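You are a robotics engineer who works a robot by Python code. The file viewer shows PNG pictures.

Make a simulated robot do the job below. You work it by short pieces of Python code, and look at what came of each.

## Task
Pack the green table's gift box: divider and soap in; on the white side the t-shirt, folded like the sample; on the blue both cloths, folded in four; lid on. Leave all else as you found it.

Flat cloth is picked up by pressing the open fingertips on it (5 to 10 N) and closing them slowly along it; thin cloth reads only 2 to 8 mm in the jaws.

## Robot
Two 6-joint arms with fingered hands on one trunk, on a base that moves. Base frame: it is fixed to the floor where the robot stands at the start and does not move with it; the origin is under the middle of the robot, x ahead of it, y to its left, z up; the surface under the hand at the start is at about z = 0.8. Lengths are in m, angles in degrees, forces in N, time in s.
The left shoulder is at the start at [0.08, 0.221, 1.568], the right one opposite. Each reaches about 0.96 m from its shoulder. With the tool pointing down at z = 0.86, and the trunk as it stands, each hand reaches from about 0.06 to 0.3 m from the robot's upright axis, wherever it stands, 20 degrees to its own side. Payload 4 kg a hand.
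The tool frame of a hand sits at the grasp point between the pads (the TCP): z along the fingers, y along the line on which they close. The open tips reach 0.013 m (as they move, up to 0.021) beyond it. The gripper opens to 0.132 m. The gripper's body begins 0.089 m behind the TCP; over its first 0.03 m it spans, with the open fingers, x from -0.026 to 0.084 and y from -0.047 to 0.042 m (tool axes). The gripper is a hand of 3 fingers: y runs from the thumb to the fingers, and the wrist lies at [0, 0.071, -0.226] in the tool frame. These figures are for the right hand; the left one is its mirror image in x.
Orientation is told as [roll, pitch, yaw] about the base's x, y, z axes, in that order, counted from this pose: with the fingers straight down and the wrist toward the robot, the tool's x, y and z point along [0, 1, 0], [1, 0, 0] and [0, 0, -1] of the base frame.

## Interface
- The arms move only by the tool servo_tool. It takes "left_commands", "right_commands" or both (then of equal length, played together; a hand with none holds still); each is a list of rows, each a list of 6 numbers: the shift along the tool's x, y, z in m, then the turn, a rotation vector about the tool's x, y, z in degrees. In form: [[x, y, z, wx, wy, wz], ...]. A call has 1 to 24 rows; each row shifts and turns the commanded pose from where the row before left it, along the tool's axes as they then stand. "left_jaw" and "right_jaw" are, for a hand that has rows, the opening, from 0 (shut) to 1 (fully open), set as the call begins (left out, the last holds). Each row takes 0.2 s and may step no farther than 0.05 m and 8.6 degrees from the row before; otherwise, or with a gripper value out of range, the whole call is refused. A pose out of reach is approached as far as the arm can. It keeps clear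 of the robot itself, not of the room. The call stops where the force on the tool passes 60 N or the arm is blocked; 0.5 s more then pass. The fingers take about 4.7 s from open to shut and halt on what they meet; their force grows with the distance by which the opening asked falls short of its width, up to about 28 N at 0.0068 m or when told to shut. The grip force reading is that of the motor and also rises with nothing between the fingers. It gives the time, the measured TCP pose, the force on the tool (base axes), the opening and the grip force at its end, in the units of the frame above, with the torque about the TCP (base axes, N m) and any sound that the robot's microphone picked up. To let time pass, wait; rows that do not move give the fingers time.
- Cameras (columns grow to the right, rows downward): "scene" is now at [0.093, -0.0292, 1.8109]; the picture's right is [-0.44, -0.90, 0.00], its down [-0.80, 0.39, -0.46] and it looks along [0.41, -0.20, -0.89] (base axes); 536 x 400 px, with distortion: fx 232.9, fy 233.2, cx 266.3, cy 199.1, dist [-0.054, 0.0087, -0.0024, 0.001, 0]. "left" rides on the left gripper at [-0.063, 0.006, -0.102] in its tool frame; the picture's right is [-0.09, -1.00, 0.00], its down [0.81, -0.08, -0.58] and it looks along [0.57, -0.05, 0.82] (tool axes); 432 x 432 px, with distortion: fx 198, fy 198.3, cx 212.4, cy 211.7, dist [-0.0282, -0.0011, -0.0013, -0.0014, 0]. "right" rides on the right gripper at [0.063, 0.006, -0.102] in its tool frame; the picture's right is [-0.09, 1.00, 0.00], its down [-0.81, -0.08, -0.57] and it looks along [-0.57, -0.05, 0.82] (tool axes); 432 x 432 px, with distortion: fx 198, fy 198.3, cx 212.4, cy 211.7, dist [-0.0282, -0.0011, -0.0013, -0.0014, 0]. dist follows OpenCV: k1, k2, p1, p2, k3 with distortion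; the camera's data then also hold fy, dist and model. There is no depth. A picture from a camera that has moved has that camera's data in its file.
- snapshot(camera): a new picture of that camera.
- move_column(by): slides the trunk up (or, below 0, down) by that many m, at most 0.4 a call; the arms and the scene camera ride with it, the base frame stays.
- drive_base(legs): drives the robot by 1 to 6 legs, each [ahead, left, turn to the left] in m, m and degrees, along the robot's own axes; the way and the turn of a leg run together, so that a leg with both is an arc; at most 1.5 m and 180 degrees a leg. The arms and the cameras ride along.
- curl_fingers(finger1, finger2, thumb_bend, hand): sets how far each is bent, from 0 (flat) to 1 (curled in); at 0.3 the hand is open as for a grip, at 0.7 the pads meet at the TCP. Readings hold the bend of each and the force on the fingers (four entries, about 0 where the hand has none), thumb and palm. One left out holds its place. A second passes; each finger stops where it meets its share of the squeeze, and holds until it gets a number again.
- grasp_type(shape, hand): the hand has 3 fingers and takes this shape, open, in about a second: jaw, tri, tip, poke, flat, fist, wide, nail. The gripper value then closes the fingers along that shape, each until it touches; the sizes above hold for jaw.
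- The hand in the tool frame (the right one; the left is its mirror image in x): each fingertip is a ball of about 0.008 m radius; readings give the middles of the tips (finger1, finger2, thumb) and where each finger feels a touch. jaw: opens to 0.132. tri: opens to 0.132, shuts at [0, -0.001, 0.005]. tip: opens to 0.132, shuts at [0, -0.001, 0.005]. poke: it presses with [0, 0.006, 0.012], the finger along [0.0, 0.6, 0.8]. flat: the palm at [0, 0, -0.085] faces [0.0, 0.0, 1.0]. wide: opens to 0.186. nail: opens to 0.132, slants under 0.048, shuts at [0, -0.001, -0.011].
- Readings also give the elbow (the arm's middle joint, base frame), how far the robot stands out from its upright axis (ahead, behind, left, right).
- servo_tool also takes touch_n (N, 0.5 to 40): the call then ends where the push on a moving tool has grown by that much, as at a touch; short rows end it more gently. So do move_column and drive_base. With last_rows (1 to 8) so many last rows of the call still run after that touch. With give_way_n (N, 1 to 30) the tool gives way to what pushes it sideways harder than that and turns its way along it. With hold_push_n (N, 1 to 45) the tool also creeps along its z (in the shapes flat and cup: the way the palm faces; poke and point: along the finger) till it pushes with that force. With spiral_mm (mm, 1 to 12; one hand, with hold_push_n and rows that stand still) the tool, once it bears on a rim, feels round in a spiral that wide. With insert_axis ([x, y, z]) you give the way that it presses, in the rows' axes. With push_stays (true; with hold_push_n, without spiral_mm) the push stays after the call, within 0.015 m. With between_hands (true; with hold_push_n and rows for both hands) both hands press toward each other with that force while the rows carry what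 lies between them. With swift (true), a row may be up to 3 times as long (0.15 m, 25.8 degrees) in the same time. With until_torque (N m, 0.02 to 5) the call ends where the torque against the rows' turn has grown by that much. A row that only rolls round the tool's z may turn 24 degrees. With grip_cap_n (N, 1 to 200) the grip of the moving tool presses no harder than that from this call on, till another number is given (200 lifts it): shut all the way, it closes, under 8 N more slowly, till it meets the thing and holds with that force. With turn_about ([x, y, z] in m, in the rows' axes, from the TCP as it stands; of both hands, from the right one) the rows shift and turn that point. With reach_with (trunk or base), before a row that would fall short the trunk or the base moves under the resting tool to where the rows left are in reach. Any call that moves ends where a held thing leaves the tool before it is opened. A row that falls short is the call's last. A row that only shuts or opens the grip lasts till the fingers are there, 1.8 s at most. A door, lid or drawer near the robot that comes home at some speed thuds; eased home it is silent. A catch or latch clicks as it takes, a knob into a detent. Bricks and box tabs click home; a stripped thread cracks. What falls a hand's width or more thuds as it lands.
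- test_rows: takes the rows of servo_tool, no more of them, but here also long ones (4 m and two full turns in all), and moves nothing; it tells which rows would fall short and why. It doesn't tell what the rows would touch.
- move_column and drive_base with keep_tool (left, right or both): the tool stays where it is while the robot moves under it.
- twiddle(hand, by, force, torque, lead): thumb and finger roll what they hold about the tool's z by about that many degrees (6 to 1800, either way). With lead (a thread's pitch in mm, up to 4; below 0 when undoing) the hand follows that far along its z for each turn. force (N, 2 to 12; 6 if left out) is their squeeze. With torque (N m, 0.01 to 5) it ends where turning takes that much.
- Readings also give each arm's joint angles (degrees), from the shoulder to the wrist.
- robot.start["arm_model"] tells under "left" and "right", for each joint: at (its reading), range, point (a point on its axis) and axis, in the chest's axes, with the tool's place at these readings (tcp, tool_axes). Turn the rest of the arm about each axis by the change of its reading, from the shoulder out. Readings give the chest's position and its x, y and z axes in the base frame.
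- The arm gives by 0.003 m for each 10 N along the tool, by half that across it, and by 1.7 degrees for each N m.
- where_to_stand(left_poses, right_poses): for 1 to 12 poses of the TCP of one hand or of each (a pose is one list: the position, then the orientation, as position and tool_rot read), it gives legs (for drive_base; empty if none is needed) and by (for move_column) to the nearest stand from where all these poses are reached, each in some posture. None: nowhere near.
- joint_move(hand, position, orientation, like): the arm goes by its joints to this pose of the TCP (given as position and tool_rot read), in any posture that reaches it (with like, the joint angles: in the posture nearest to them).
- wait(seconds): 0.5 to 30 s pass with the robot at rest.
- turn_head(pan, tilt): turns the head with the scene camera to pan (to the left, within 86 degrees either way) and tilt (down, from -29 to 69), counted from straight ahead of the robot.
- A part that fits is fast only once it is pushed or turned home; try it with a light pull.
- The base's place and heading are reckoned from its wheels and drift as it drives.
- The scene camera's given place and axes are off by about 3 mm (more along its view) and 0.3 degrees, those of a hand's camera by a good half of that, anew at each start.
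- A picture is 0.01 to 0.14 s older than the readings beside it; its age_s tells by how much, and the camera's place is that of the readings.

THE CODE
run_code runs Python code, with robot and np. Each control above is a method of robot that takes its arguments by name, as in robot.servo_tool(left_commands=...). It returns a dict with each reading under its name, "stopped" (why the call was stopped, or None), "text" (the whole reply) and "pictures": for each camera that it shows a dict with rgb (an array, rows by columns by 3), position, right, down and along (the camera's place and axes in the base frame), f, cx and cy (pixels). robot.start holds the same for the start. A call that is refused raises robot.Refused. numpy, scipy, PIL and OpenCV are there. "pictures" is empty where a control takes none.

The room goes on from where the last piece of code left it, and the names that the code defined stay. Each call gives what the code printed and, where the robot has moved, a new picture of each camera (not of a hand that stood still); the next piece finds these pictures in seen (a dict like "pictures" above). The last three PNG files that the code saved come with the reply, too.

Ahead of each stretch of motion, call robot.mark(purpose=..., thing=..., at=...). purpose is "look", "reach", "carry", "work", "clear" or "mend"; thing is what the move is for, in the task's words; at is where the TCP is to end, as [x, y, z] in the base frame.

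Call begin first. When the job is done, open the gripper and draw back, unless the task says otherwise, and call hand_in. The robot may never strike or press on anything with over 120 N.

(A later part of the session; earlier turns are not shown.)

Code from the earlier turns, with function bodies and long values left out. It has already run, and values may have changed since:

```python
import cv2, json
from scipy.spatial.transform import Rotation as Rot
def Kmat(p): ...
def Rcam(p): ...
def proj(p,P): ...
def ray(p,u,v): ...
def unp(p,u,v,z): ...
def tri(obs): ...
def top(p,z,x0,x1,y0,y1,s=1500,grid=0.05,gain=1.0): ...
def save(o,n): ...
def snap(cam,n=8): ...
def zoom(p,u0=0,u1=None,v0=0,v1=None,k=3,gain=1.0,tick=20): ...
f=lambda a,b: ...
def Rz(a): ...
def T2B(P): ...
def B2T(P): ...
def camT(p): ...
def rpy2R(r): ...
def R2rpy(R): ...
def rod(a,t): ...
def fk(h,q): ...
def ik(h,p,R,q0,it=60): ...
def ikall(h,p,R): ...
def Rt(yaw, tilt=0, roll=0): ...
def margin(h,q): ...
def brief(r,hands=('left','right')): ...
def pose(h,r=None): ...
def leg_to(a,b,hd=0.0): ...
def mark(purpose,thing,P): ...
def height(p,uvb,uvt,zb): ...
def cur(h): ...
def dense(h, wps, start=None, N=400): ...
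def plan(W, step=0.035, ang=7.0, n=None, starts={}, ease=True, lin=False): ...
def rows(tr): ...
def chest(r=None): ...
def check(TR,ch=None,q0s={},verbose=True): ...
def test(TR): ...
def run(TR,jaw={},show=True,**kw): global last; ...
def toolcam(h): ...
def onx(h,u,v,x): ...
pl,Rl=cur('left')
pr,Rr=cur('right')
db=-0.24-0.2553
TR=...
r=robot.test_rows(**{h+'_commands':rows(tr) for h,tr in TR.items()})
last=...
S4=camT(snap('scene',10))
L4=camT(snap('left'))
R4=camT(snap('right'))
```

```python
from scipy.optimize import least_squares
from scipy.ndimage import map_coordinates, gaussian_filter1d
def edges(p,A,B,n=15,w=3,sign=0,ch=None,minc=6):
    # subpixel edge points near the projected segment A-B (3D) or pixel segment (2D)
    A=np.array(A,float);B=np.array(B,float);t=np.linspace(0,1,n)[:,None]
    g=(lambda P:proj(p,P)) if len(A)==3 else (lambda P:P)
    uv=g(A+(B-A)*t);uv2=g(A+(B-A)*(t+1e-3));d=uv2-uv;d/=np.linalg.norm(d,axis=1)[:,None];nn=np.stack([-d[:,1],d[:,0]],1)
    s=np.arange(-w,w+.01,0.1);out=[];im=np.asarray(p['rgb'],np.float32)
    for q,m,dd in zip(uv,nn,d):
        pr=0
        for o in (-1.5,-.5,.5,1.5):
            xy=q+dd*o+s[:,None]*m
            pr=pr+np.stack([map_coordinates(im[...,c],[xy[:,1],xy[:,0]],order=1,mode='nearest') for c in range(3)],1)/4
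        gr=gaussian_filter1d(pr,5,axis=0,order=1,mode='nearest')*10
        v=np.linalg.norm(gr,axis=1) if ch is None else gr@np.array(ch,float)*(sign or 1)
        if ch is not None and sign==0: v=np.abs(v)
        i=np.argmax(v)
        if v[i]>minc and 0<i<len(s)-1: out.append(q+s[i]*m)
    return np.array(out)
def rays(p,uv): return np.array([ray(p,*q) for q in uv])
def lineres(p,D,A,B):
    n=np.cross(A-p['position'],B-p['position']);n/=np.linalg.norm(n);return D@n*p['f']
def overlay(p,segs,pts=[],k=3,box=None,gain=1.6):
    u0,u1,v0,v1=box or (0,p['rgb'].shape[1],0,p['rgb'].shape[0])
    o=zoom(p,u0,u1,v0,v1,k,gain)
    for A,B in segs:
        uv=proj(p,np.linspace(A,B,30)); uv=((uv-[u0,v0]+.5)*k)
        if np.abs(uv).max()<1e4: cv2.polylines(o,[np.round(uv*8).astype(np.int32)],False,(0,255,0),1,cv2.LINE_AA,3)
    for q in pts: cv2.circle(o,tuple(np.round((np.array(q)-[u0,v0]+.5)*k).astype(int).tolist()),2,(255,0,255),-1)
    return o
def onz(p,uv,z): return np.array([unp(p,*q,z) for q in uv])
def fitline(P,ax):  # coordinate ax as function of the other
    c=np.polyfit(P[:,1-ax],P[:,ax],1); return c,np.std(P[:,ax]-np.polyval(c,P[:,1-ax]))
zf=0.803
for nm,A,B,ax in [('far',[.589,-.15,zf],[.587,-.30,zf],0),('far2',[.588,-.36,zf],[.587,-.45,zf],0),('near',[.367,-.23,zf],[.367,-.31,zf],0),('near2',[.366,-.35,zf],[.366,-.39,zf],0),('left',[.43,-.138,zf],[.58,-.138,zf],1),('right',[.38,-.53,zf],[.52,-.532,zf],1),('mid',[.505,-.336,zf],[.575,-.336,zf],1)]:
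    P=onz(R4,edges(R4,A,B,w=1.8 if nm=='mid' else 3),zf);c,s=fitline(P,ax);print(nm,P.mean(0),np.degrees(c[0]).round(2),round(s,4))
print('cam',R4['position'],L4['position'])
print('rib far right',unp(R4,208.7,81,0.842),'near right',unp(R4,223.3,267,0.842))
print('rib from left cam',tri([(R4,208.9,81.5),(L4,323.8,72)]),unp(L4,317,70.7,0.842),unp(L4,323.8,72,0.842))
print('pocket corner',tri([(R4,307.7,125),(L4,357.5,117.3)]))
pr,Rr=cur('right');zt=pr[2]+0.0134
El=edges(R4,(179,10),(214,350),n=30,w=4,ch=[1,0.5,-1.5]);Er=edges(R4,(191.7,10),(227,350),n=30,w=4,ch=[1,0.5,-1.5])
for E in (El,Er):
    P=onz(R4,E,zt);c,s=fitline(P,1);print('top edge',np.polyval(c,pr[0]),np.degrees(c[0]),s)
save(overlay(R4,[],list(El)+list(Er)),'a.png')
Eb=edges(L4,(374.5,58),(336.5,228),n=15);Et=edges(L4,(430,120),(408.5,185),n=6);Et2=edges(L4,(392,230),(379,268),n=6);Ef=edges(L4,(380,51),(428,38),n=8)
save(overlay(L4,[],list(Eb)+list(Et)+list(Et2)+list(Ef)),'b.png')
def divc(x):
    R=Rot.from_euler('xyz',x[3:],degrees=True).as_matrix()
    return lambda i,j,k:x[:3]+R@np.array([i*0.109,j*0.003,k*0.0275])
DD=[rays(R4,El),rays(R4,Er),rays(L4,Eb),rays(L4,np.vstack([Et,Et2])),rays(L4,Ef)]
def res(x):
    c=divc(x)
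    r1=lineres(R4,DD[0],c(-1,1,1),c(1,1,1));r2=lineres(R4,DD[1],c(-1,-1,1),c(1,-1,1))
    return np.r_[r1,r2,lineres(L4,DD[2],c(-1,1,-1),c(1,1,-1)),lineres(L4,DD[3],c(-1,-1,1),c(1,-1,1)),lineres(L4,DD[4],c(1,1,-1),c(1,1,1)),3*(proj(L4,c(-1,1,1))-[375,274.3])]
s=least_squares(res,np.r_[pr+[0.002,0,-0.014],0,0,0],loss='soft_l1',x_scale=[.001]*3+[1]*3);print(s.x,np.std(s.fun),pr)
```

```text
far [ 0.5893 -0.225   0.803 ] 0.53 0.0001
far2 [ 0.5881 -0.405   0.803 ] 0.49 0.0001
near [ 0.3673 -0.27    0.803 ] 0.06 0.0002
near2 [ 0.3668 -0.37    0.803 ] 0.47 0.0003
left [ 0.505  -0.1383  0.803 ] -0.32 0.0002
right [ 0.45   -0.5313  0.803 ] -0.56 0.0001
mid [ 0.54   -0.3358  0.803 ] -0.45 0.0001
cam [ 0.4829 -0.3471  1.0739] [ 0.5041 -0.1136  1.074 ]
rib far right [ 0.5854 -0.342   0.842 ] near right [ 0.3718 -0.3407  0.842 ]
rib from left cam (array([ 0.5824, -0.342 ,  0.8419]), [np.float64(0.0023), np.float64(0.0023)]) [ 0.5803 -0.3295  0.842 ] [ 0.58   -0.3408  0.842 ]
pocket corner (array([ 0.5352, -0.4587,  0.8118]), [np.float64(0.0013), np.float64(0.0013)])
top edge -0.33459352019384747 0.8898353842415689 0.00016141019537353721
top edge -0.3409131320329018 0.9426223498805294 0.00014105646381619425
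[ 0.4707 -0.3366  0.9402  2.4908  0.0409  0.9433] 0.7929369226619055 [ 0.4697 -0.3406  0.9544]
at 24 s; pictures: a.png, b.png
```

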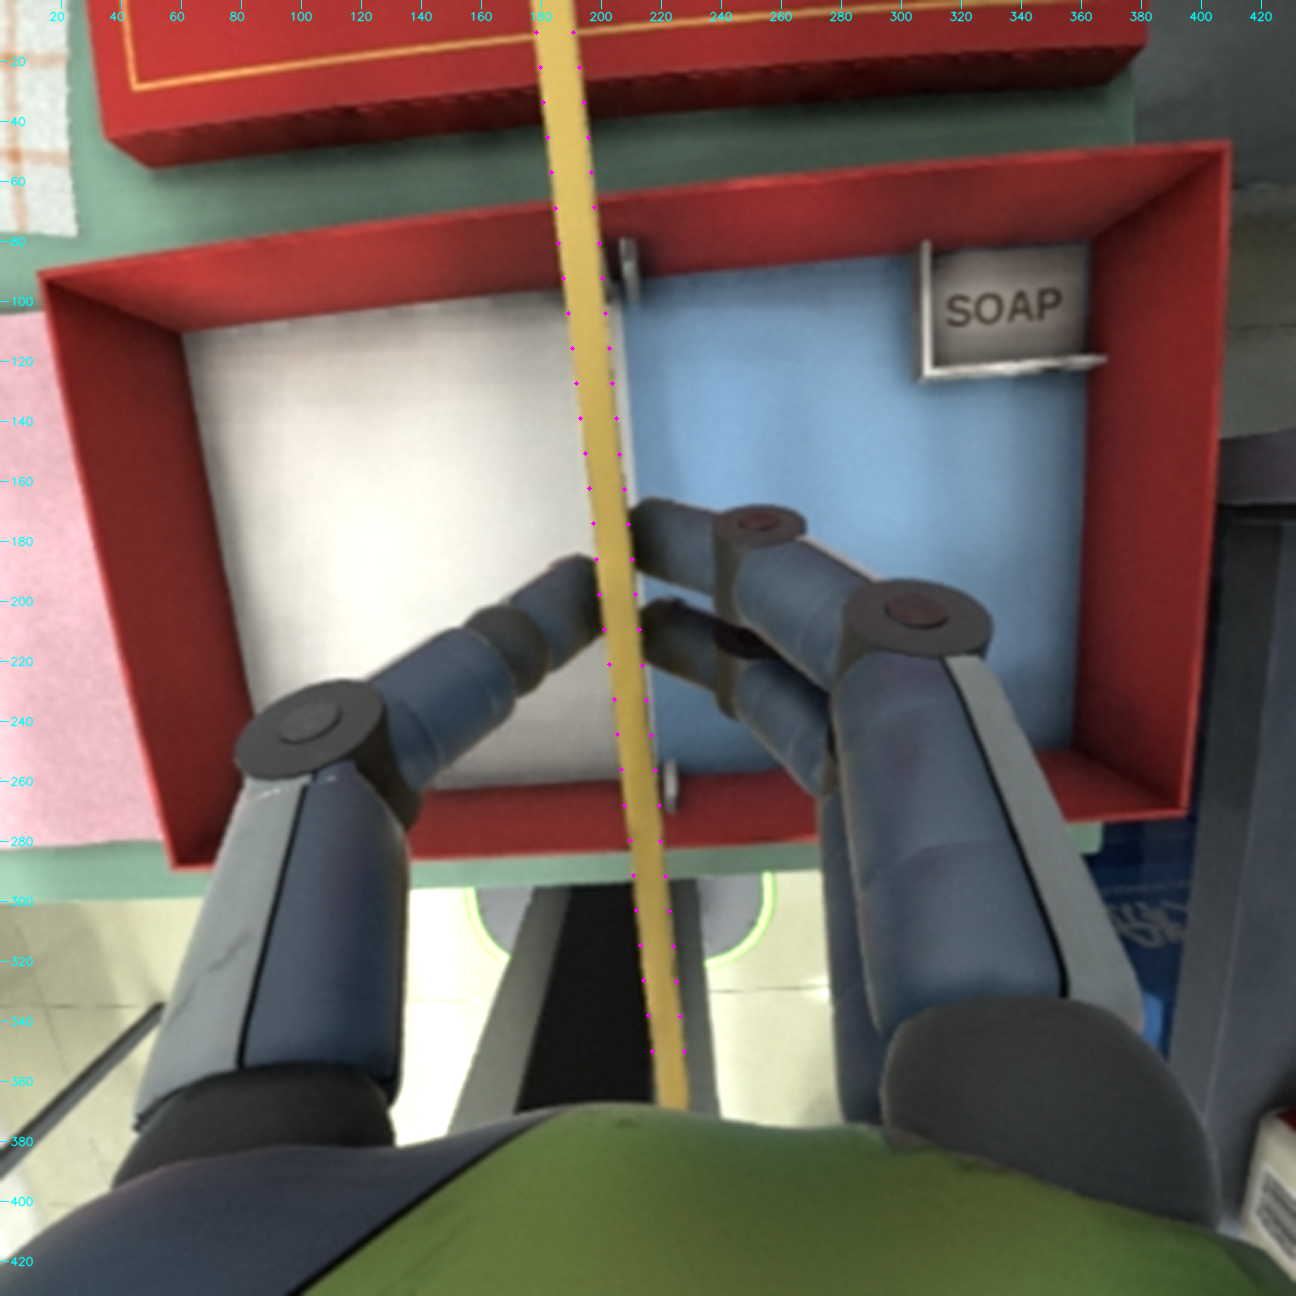

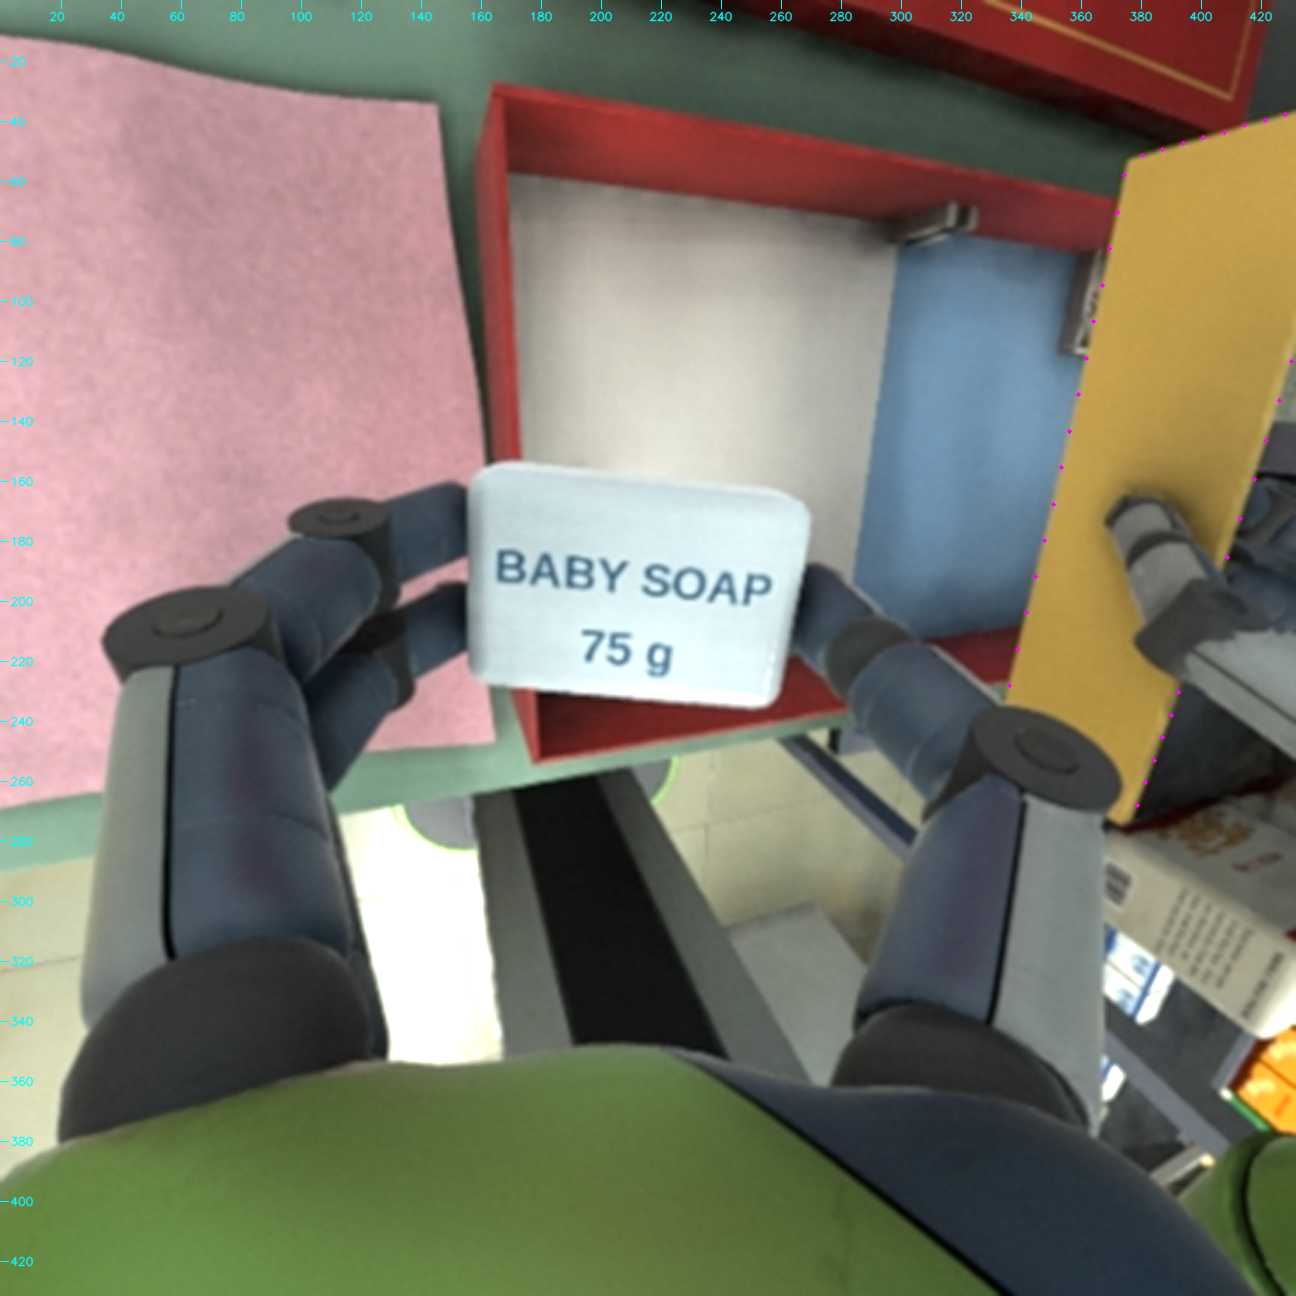

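```python
pr,Rr=cur('right')
dc=np.array([0.472,-0.3366,0.9402]);dR=Rot.from_euler('xyz',[2.5,0,0.94],degrees=True).as_matrix()
DIV_p=Rr.T@(dc-pr);DIV_R=Rr.T@dR
def divpose(c,yaw=-0.45):
    R=Rz(yaw)@DIV_R.T; return np.array(c)-R@DIV_p,R
P,R=divpose([0.4778,-0.3353,0.868+0.0275])
TR=plan({'right':[(P+[0,0,0.02],R),(P,R)]},step=0.015);check(TR)
mark('carry','divider',divpose([0.4778,-0.3353,0.8305])[0])
run(TR);print(P,R2rpy(R))
L5=camT(snap('left'));R5=camT(snap('right'))
def divsegs():
    p,R=cur('right');c=p+R@DIV_p;Q=R@DIV_R;f=lambda i,j,k:c+Q@np.array([i*0.109,j*0.003,k*0.0275])
    return [(f(-1,j,k),f(1,j,k)) for j in(-1,1) for k in(-1,1)]+[(f(i,1,-1),f(i,1,1)) for i in (-1,1)]
save(overlay(L5,divsegs(),box=(260,432,20,300),k=5),'a.png');save(overlay(R5,[],box=(150,270,0,380),k=4,gain=2),'b.png')
```

```text
right n 5 min margin 17 max dq 2 max err 0.0000 qend [-13. -16. 124.  32. -77.  96.] wrist [ 0.377 -0.398  1.117] elbow [ 0.049 -0.473  1.047]
t 25.6 stopped None base [ 0.0434 -0.2381] 0.2 chest z 1.4175
  right [ 0.4753 -0.3379  0.9101] [ 25.4  -2.4 -91.6] F [-0.3  0.3 -2. ] Tq [-0.02 -0.15 -0.01] open 0.0043 grip 15.7 ff [7.2, 7.2, 0.0, 0.0, 14.6, 0.0] q [-13.2, -17.1, 0.0, 125.0, 31.5, -76.6, 96.3]
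   + left_touch [[-0.0109, 0.0324, 0.0051], [0.0119, 0.0326, 0.0051], [-0.0007, -0.0328, 0.0037]]
   + right_touch [[0.0109, 0.0024, 0.0038], [-0.0129, 0.0026, 0.0043], [0.0003, -0.0043, 0.0029]]
   + right joints allow a turn about the tool's z of [50.0, -50.0]
[ 0.4754 -0.3386  0.9099] [ 25.2498  -2.2995 -91.5909]
at 26 s; pictures: scene, right, a.png, b.png
```

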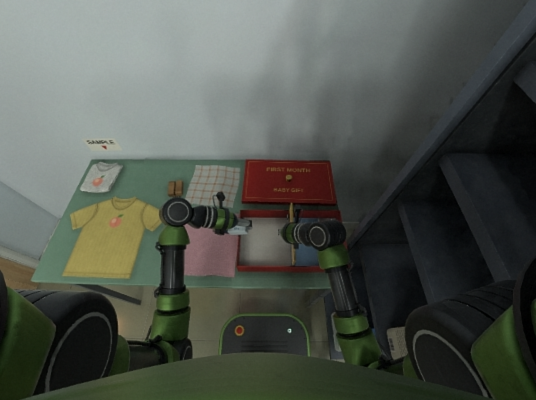

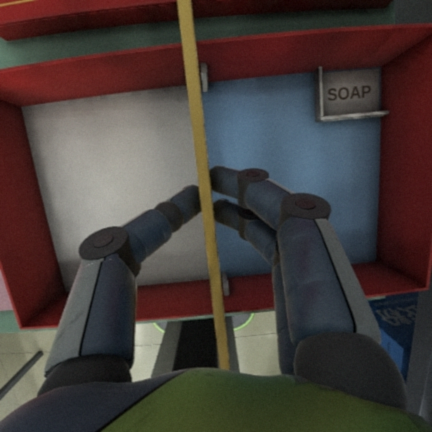

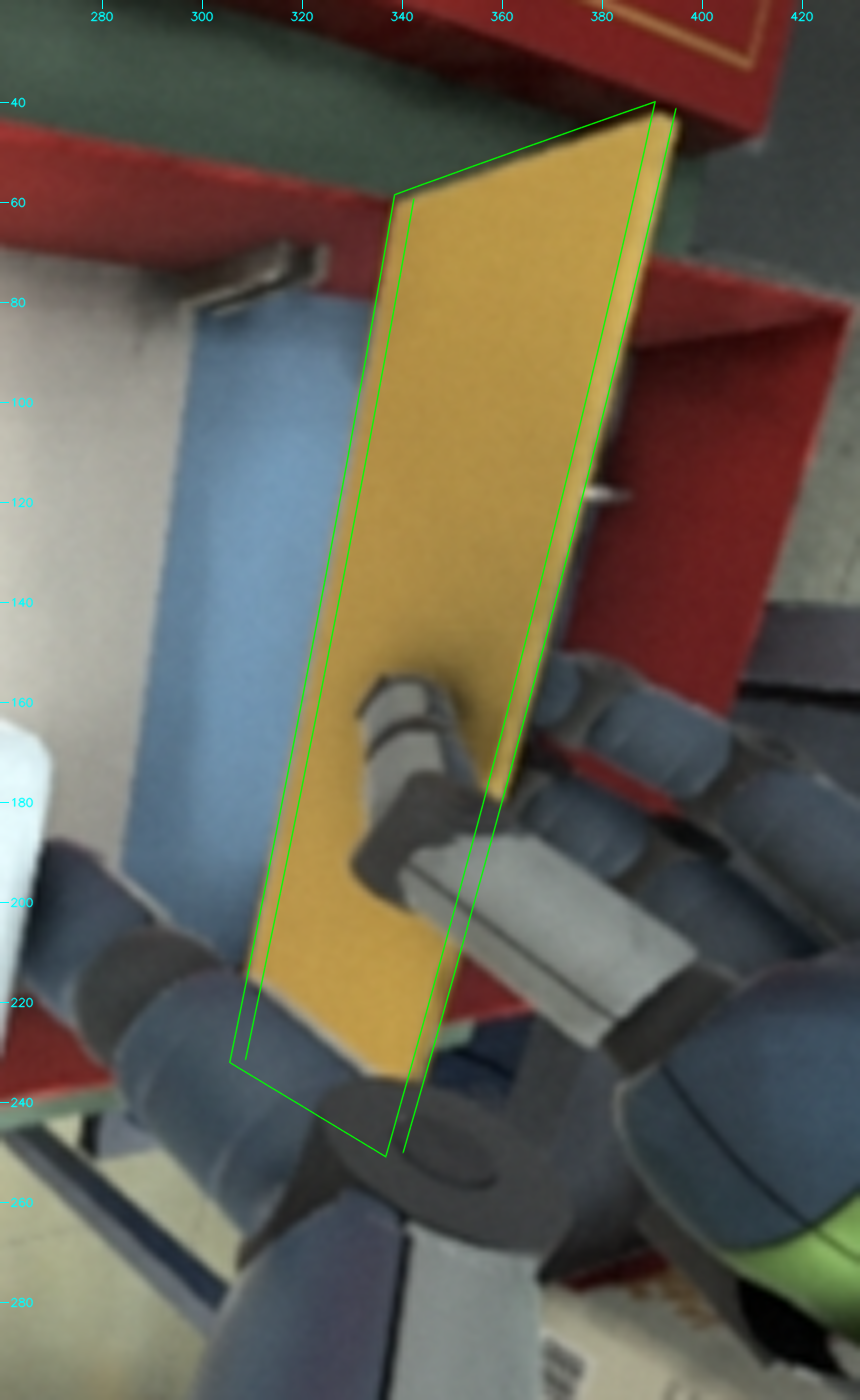

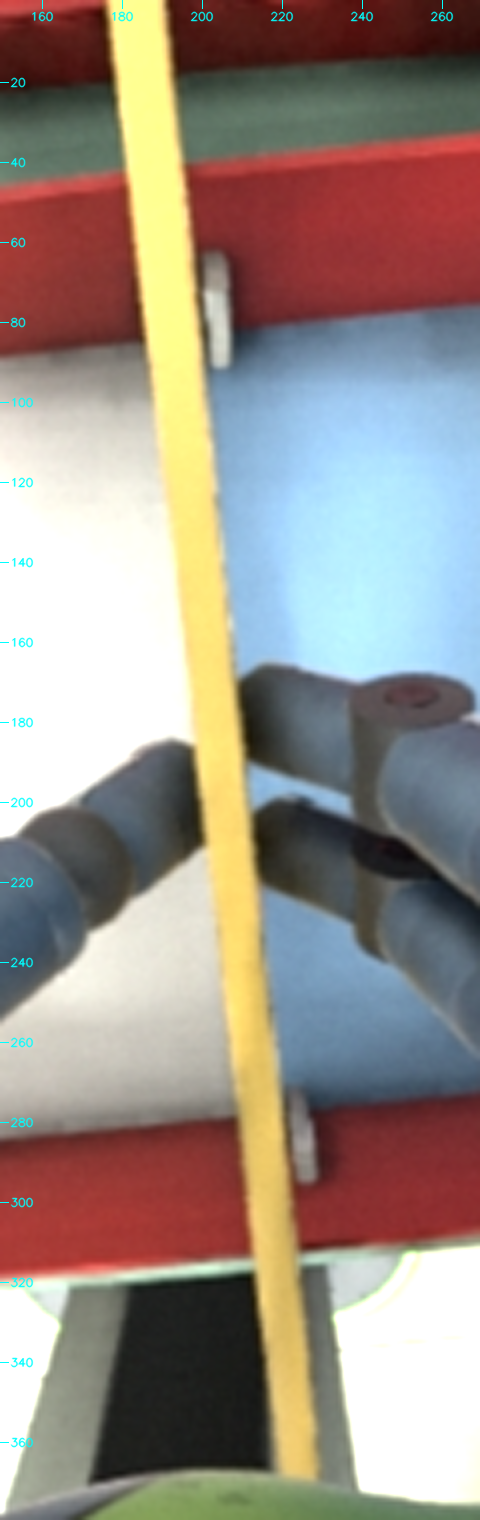

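```python
print('div far bottom',unp(L5,338.6,60,0.8683),'top',unp(L5,391,42,0.9233))
print('far floor edge (left cam)',onz(L5,edges(L5,(200,60),(280,70),n=5),0.803)[:,0],onz(L5,edges(L5,(322,78.5),(331,79.5),n=3),0.803))
print('rim outer',onz(L5,edges(L5,(270,46),(330,57),n=5,ch=[1,-1,0]),0.863)[:,:2])
print('ribs',unp(R5,203.6,66,0.842),unp(R5,225.5,291,0.842))
p,R=cur('right');print('div centre',p+R@DIV_p)
```

```text
div far bottom [ 0.5855 -0.3336  0.8683] top [ 0.5854 -0.3342  0.9233]
far floor edge (left cam) [0.5863 0.5863 0.5859 0.5859 0.5856] [[ 0.5846 -0.3771  0.803 ]
 [ 0.5852 -0.3859  0.803 ]
 [ 0.5851 -0.395   0.803 ]]
rim outer [[ 0.5892 -0.2454]
 [ 0.589  -0.2636]
 [ 0.5888 -0.2829]
 [ 0.5886 -0.3035]
 [ 0.5885 -0.3256]]
ribs [ 0.5844 -0.3426  0.842 ] [ 0.3722 -0.3402  0.842 ]
div centre [ 0.4778 -0.3346  0.8957]
at 26 s; pictures: none, as the robot has not moved
```

```python
p,R=cur('right')
d=np.array([-0.0012,-0.0006,0])
tr=[(p,R),(p+d+[0,0,-0.002],R)]+[(p+d+[0,0,-z],R) for z in (0.008,0.015,0.022,0.028,0.035,0.043,0.051,0.058,0.063,0.066,0.069)]
mark('work','divider',p+d+[0,0,-0.065])
run({'right':tr},touch_n=4)
p,R=cur('right');print('div centre',p+R@DIV_p,'bottom',(p+R@DIV_p)[2]-0.0275)
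```

```text
t 28.9 stopped None base [ 0.0434 -0.2381] 0.2 chest z 1.4175
  right [ 0.4742 -0.3383  0.8431] [ 25.5  -2.4 -91.6] F [-0.   0.3  0.8] Tq [-0.07 -0.11 -0.04] open 0.0043 grip 16.0 ff [7.6, 7.7, 0.1, 0.0, 14.9, 0.1] q [-13.2, -18.4, 0.0, 114.8, 33.6, -66.8, 89.6]
   + left_touch [[-0.0111, 0.0324, 0.0058], [0.0121, 0.0323, 0.0053], [0.0007, -0.035, 0.0043]]
   + right_touch [[0.0121, 0.0021, 0.0046], [-0.0116, 0.0018, 0.0041], [0.0003, -0.0044, 0.0027]]
   + right joints allow a turn about the tool's z of [50.0, -80.0]
div centre [ 0.4767 -0.335   0.8287] bottom 0.8012449325956869
at 29 s; pictures: scene, right
```

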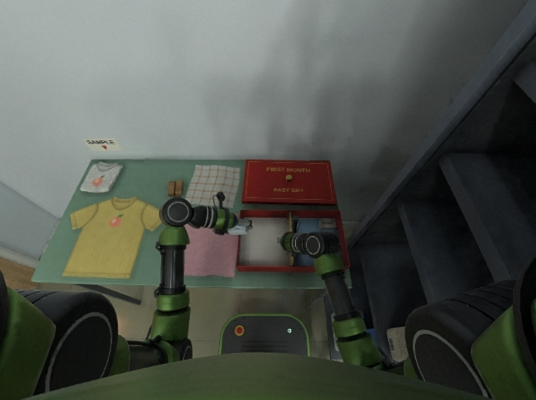

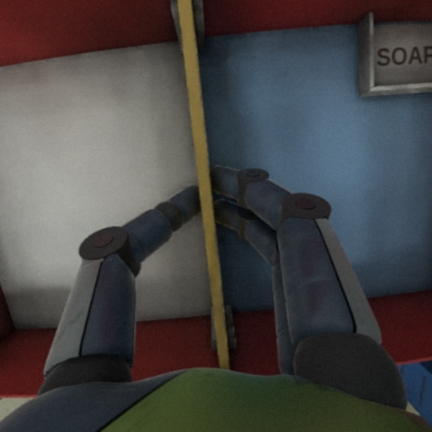

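```python
R6=camT(snap('right'))
print('floor z by two views: pocket rim corner',tri([(R4,307.9,124.3),(R6,372.3,92)]))
save(zoom(R6,340,432,0,110,k=9,gain=2.2,tick=10),'a.png')
save(top(R5,0.8125,0.52,0.60,-0.55,-0.44,s=9000,grid=0.01,gain=2),'b.png')
# soap in hand: view it as if the hand were still at the pick pose
pl,Rl=cur('left')
Ppick=np.array([0.7643,0.3262,0.8191]);Rpick=rpy2R([-15.3,-0.3,81.3])
def movecam(p,pa,Ra,pb,Rb):
    q=dict(p);M=Rb@Ra.T;q['position']=pb+M@(p['position']-pa)
    for k in ['right','down','along']:q[k]=M@p[k]
    return q
Lv=movecam(L5,pl,Rl,np.zeros(3),Rz(8.7)@Rpick)
save(top(Lv,0.002,-0.04,0.04,-0.055,0.055,s=9000,grid=0.01,gain=1.3),'c.png')
print(np.array(last['left_fingertips'])@(Rz(8.7)@Rpick).T)
```

```text
floor z by two views: pocket rim corner (array([ 0.5352, -0.4573,  0.8172]), [np.float64(0.0011), np.float64(0.0011)])
[[ 0.0131  0.0377 -0.0022]
 [-0.0105  0.0376 -0.008 ]
 [ 0.001  -0.0396 -0.0034]]
at 29 s; pictures: a.png, b.png, c.png
```

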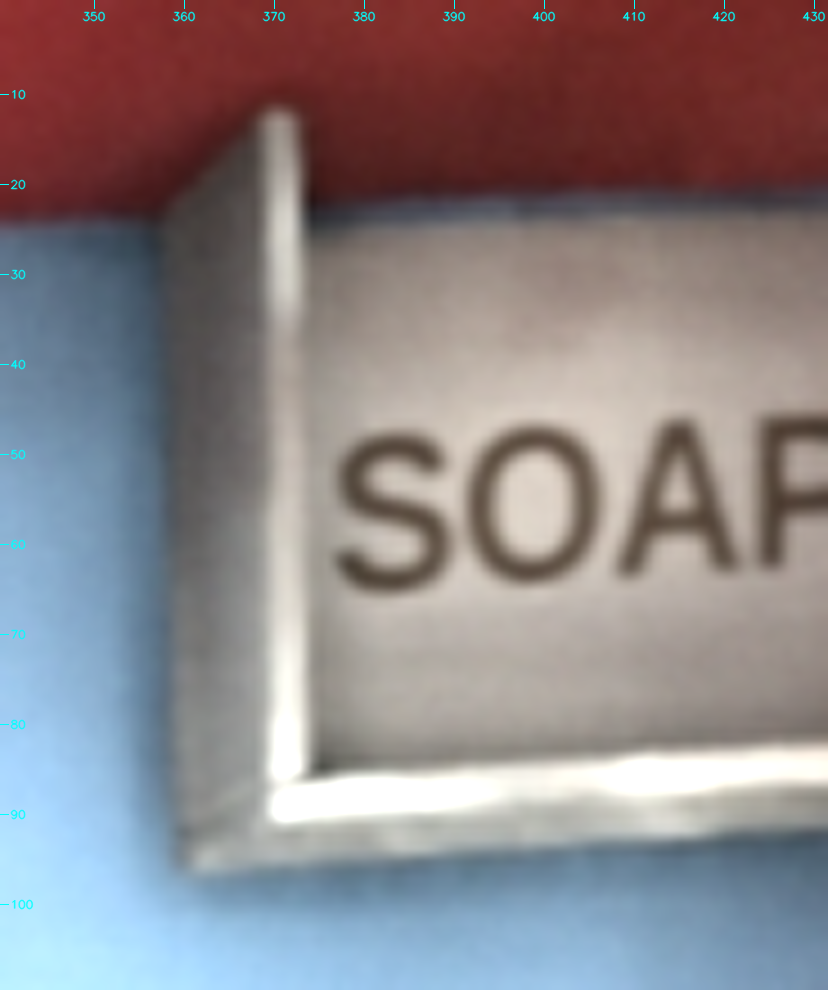

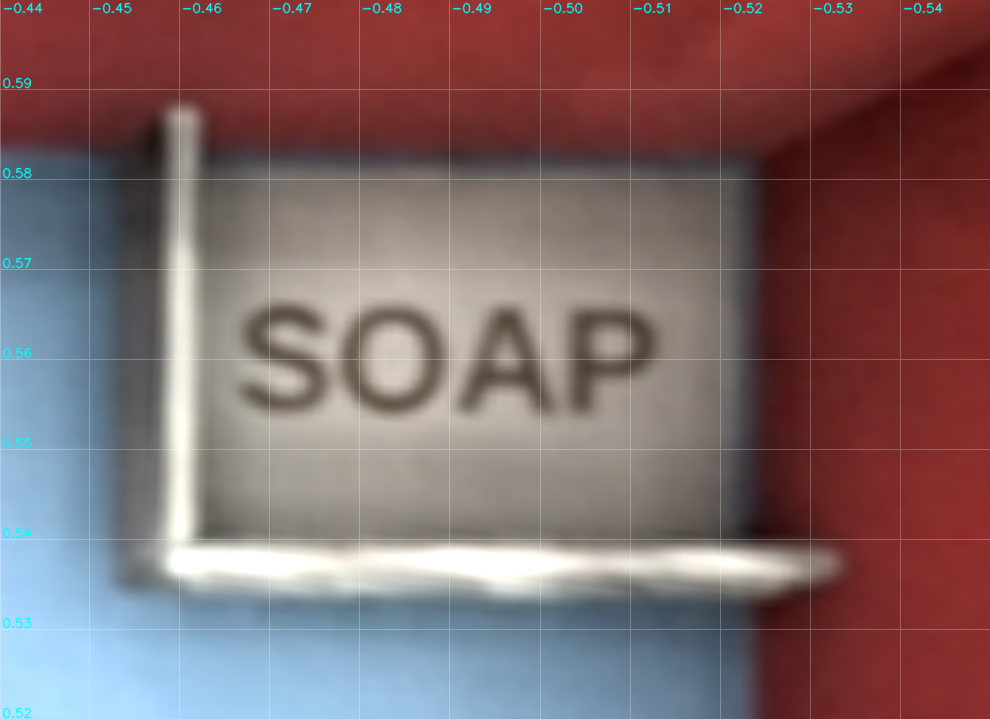

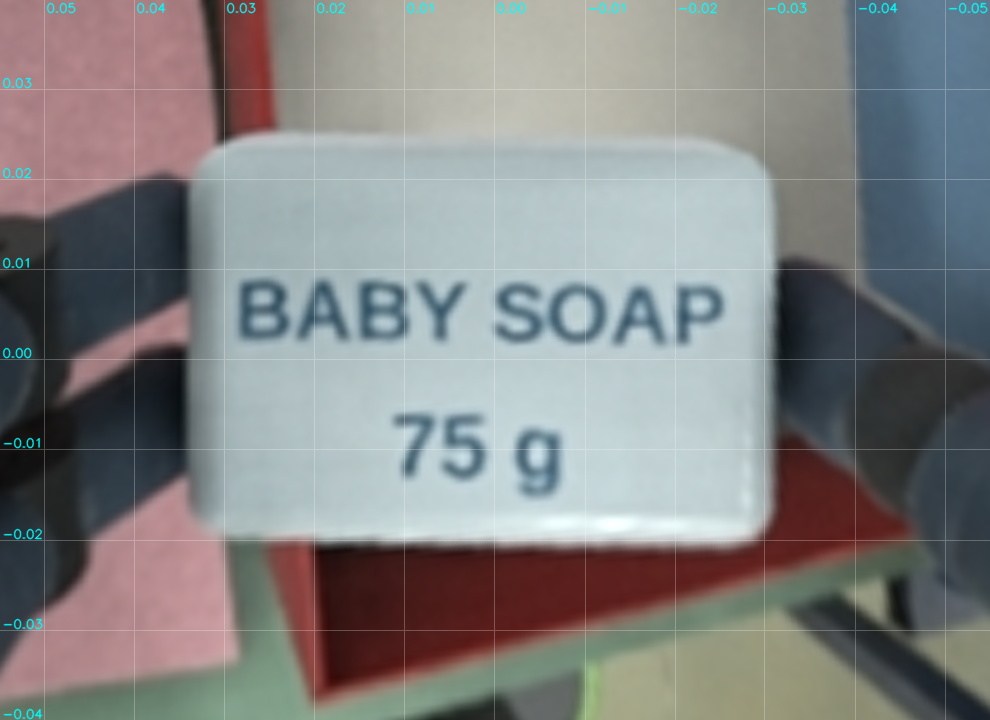

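```python
Rq=Rz(8.7)@Rpick
SOAP_p=Rq.T@np.array([0.0015,0.0015,-0.006]);SOAP_R=Rq.T@Rz(-0.9)
def Rx(a): return Rot.from_euler('x',a,degrees=True).as_matrix()
def soappose(c,th=28,yaw=-0.45):
    R=Rz(yaw)@Rx(-th)@SOAP_R.T; return np.array(c)-R@SOAP_p,R
P,R=soappose([0.558,-0.474,0.905]);print(P,R[:,2],R[:,1])
pr,Rr=cur('right');pl,Rl=cur('left')
T1={'right':[(pr,Rr)]*4}
T2=plan({'right':[(pr+[0,0,0.05],Rr),([0.44,-0.385,0.97],Rt(-98,23)),([0.385,-0.45,1.0],Rt(-108,18)),([0.38,-0.455,1.0],Rt(-110,18))],
         'left':[(pl+[0.003,-0.003,0],Rl),([0.495,-0.19,0.962],Rt(90,15,-20)),([0.545,-0.34,0.945],R),(P,R)]},step=0.035)
res=check(T2)
for i in range(len(T2['left'])):
    print(i,T2['left'][i][0],T2['right'][i][0],'wrists %.3f'%np.linalg.norm(res['left'][1][i][4]-res['right'][1][i][4]),'tcp %.3f'%np.linalg.norm(T2['left'][i][0]-T2['right'][i][0]))
test(T2)
Pf,Rf=soappose([0.5635,-0.4867,0.8394]);check({'left':[(P,R),(Pf,Rf)]},q0s={'left':res['left'][0]});
print('shelf',unp(S4,536-1,5,1.5),[unp(S4,*uv,z) for uv,z in [((356,243),0.8),((356,243),0.6)]])
```

```text
[ 0.5565 -0.4725  0.911 ] [ 0.2603 -0.4468 -0.856 ] [-0.0088  0.8854 -0.4648]
right n 15 min margin 0 max dq 6 max err 0.0000 qend [ 21. -26. 147.  47. -99. 100.] wrist [ 0.287 -0.522  1.207] elbow [-0.005 -0.411  1.064]
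left n 15 min margin 19 max dq 6 max err 0.0000 qend [-38.  16.  81.  53. -48. 107.] wrist [ 0.497 -0.309  1.071] elbow [ 0.225 -0.099  1.067]
0 [ 0.4673 -0.15    0.9658] [ 0.4742 -0.3383  0.8431] wrists 0.401 tcp 0.225
1 [ 0.4677 -0.1504  0.9658] [ 0.4742 -0.3383  0.8598] wrists 0.397 tcp 0.216
2 [ 0.4701 -0.1528  0.9658] [ 0.4742 -0.3383  0.8908] wrists 0.389 tcp 0.200
3 [ 0.4753 -0.1592  0.9653] [ 0.4689 -0.3458  0.9206] wrists 0.393 tcp 0.192
4 [ 0.4842 -0.1719  0.964 ] [ 0.4555 -0.3642  0.9491] wrists 0.407 tcp 0.195
5 [ 0.4939 -0.1879  0.9622] [ 0.4415 -0.3831  0.9686] wrists 0.422 tcp 0.202
6 [ 0.5038 -0.2082  0.9602] [ 0.4292 -0.3984  0.9785] wrists 0.427 tcp 0.205
7 [ 0.5154 -0.236   0.9575] [ 0.4155 -0.4148  0.9869] wrists 0.428 tcp 0.207
8 [ 0.5271 -0.2685  0.9541] [ 0.4022 -0.4304  0.9936] wrists 0.426 tcp 0.208
9 [ 0.5373 -0.3026  0.9502] [ 0.3915 -0.4427  0.9981] wrists 0.419 tcp 0.208
10 [ 0.5443 -0.3352  0.9457] [ 0.3854 -0.4496  1.    ] wrists 0.407 tcp 0.203
11 [ 0.5484 -0.3655  0.9403] [ 0.3834 -0.4516  1.    ] wrists 0.388 tcp 0.195
12 [ 0.552  -0.3959  0.9334] [ 0.3818 -0.4532  1.    ] wrists 0.370 tcp 0.192
13 [ 0.5548 -0.4264  0.9251] [ 0.3807 -0.4543  1.    ] wrists 0.352 tcp 0.192
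14 [ 0.5563 -0.4571  0.9159] [ 0.3801 -0.4549  1.    ] wrists 0.336 tcp 0.195
15 [ 0.5565 -0.4725  0.911 ] [ 0.38  -0.455  1.   ] wrists 0.328 tcp 0.198
right hand would fall short: row 9, 10 (row 9: the arm would meet the robot's body; short by 0.003 m and 0.0 degrees; no clear posture reaches the last pose from here; it does with the base -0.071 m ahead and 0.071 to the left; it does with the tool turned by [0.0, 15.0, -2.0] degrees about the base axes; with reach_with the robot looks for a place from which the rows are in reach)
left fingertips at the last pose, as now bent (base frame): [[0.337, -0.635, 0.892], [0.315, -0.629, 0.886], [0.298, -0.695, 0.926]]
right fingertips at the last pose, as now bent (base frame): [[0.163, -0.586, 0.99
left n 1 min margin 64 max dq 16 max err 0.0000 qend [-38.  19.  66.  64. -41.  93.] wrist [ 0.503 -0.322  1.006] elbow [ 0.239 -0.112  1.075]
shelf [ 0.7042 -0.7796  1.5   ] [array([ 0.4751, -0.591 ,  0.8   ]), array([ 0.5523, -0.6725,  0.6   ])]
at 29 s; pictures: scene
```

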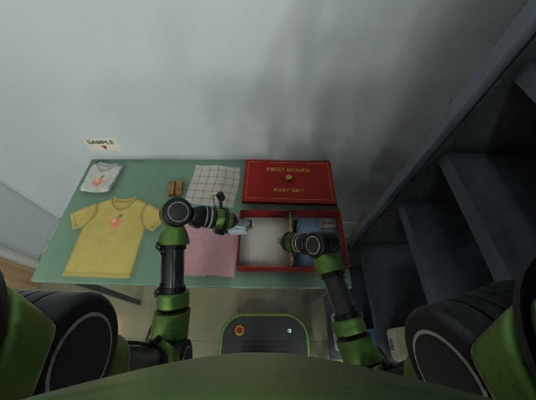

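```python
T2=plan({'right':[(pr+[0,0,0.05],Rr),([0.44,-0.375,0.94],Rt(-100,18)),([0.38,-0.43,0.955],Rt(-115,5)),([0.372,-0.435,0.955],Rt(-117,3))],
         'left':[(pl+[0.003,-0.003,0],Rl),([0.495,-0.18,0.962],Rt(90,15,-20)),([0.548,-0.34,0.945],R),(P,R)]},step=0.035)
res=check(T2)
def handpts(h,p,R):
    s=1 if h=='right' else -1
    Q=np.array([[0,0,0,.03],[0,.045,-.05,.03],[0,-.05,-.05,.02],[0,0,-.11,.048],[s*.063,.006,-.112,.025],[s*.035,0,-.125,.025],[0,.03,-.175,.045],[0,.071,-.226,.06]])
    return p+Q[:,:3]@R.T,Q[:,3]
def armpts(h,p,R,J):
    A,r=handpts(h,p,R);F=np.linspace(J[4],J[2],7)[1:];U=np.linspace(J[2],J[1],5)[1:-1]
    return np.vstack([A,F,U]),np.r_[r,[.045]*5,.06,[.05]*3]
def gap(TR,res):
    g=[]
    for i in range(len(TR['left'])):
        A,ra=armpts('left',*TR['left'][i],res['left'][1][i]);B,rb=armpts('right',*TR['right'][i],res['right'][1][i])
        g.append((np.linalg.norm(A[:,None]-B[None],axis=2)-ra[:,None]-rb[None]).min())
    return np.round(g,3)
print(gap(T2,res))
r=robot.test_rows(**{h+'_commands':rows(tr) for h,tr in T2.items()}); print(r['text'][:300])
if 'fall short' not in r['text'] and gap(T2,res).min()>0.02:
    mark('clear','divider',[0.372,-0.435,0.955])
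    run(T1,jaw={'right':0.2})
    mark('carry','soap',Pf)
    run(T2); print(last['stands out'])
```

```text
right n 14 min margin 8 max dq 6 max err 0.0000 qend [ 11. -22. 139.  39. -99. 118.] wrist [ 0.328 -0.498  1.179] elbow [ 0.012 -0.437  1.056]
left n 14 min margin 19 max dq 6 max err 0.0000 qend [-38.  16.  81.  53. -48. 107.] wrist [ 0.497 -0.309  1.071] elbow [ 0.225 -0.099  1.067]
[0.107 0.098 0.086 0.084 0.088 0.091 0.094 0.096 0.099 0.094 0.081 0.072 0.068 0.065 0.061]
every row is in reach
left fingertips at the last pose, as now bent (base frame): [[0.338, -0.636, 0.892], [0.315, -0.629, 0.886], [0.299, -0.695, 0.926]]
right fingertips at the last pose, as now bent (base frame): [[0.162, -0.564, 0.949], [0.147, -0.545, 0.948], [0.168, -0.544, 0.951]]
t 30.5 stopped None base [ 0.0434 -0.2381] 0.2 chest z 1.4175
  right [ 0.4741 -0.3383  0.8412] [ 25.4  -2.4 -91.6] F [ 0.6 -0.2 -1.1] Tq [0.03 0.01 0.03] open 0.0269 grip 0.0 ff [0.0, 0.1, 0.0, 0.0, 0.0, 0.0] q [-13.2, -18.4, 0.0, 114.5, 33.7, -66.6, 89.5]
   + left_mean force [0.55, 0.01, -1.53]
   + left_touch [[-0.0118, 0.0315, 0.005], [0.0121, 0.0319, 0.0049], [-0.0001, -0.0342, 0.0039]]
   + right_mean force [0.2, 0.05, -0.15]
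   + right joints allow a turn about the tool's z of [50.0, -80.0]
t 34.6 stopped None base [ 0.0434 -0.2382] 0.2 chest z 1.4175
  right [ 0.3727 -0.4358  0.953 ] [   2.3    1.4 -116.9] F [ 0.1 -0.2 -0.2] Tq [0.05 0.02 0.01] open 0.0269 grip 0.1 ff [0.1, 0.0, 0.0, 0.0, 0.0, 0.0] q [11.1, -22.7, 0.0, 139.5, 39.3, -98.6, 117.5]
  left [ 0.5575 -0.4722  0.9107] [-14.8  27.6  90.6] F [ 1.1  0.6 -1.5] Tq [-0.14  0.06 -0.19] open 0.0605 grip 15.9 ff [8.0, 8.2, 0.0, 0.0, 15.9, 0.0] q [-37.8, 14.9, 0.0, 82.6, 53.0, -48.1, 107.9]
   + left_touch [[-0.0118, 0.0315, 0.0054], [0.0115, 0.032, 0.0046], [-0.0003, -0.0341, 0.0038]]
   + left joints allow a turn about the tool's z of [210.0, -40.0]
   + right joints allow a turn about the tool's z of [50.0, -20.0]
[0.57, 0.29, 0.32, 0.32]
at 35 s; pictures: scene, right, left
```

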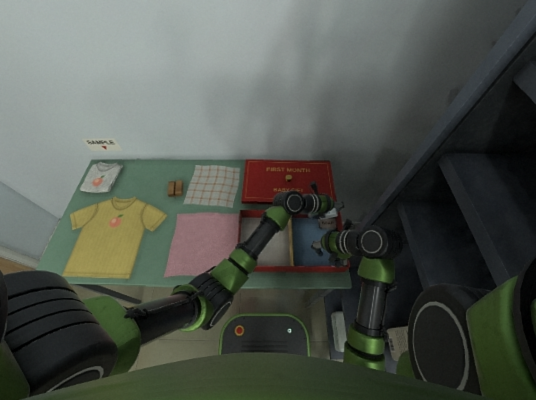

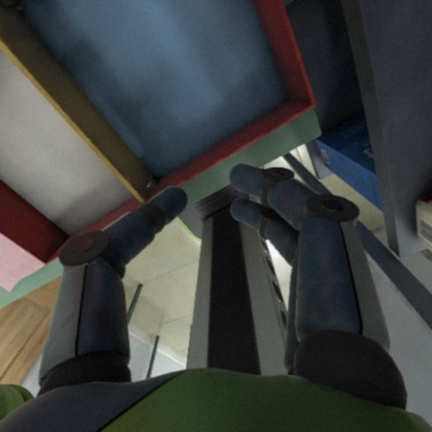

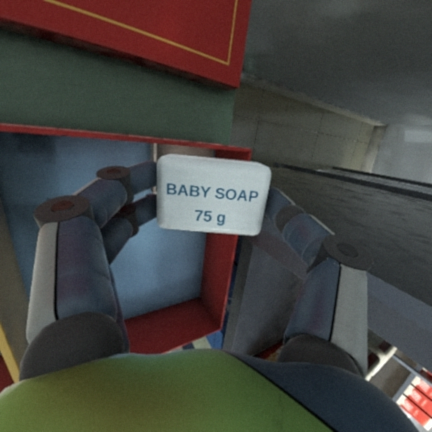

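```python
L7=camT(snap('left'))
print(L7['position'])
save(top(L7,0.863,0.48,0.62,-0.58,-0.38,s=6000,grid=0.01,gain=2),'a.png')
save(top(L7,0.8125,0.48,0.62,-0.58,-0.38,s=6000,grid=0.01,gain=2),'b.png')
save(top(R4,0.863,0.48,0.62,-0.58,-0.38,s=6000,grid=0.01,gain=2),'c.png')
```

```text
[ 0.5913 -0.413   1.0096]
at 35 s; pictures: a.png, b.png, c.png
```

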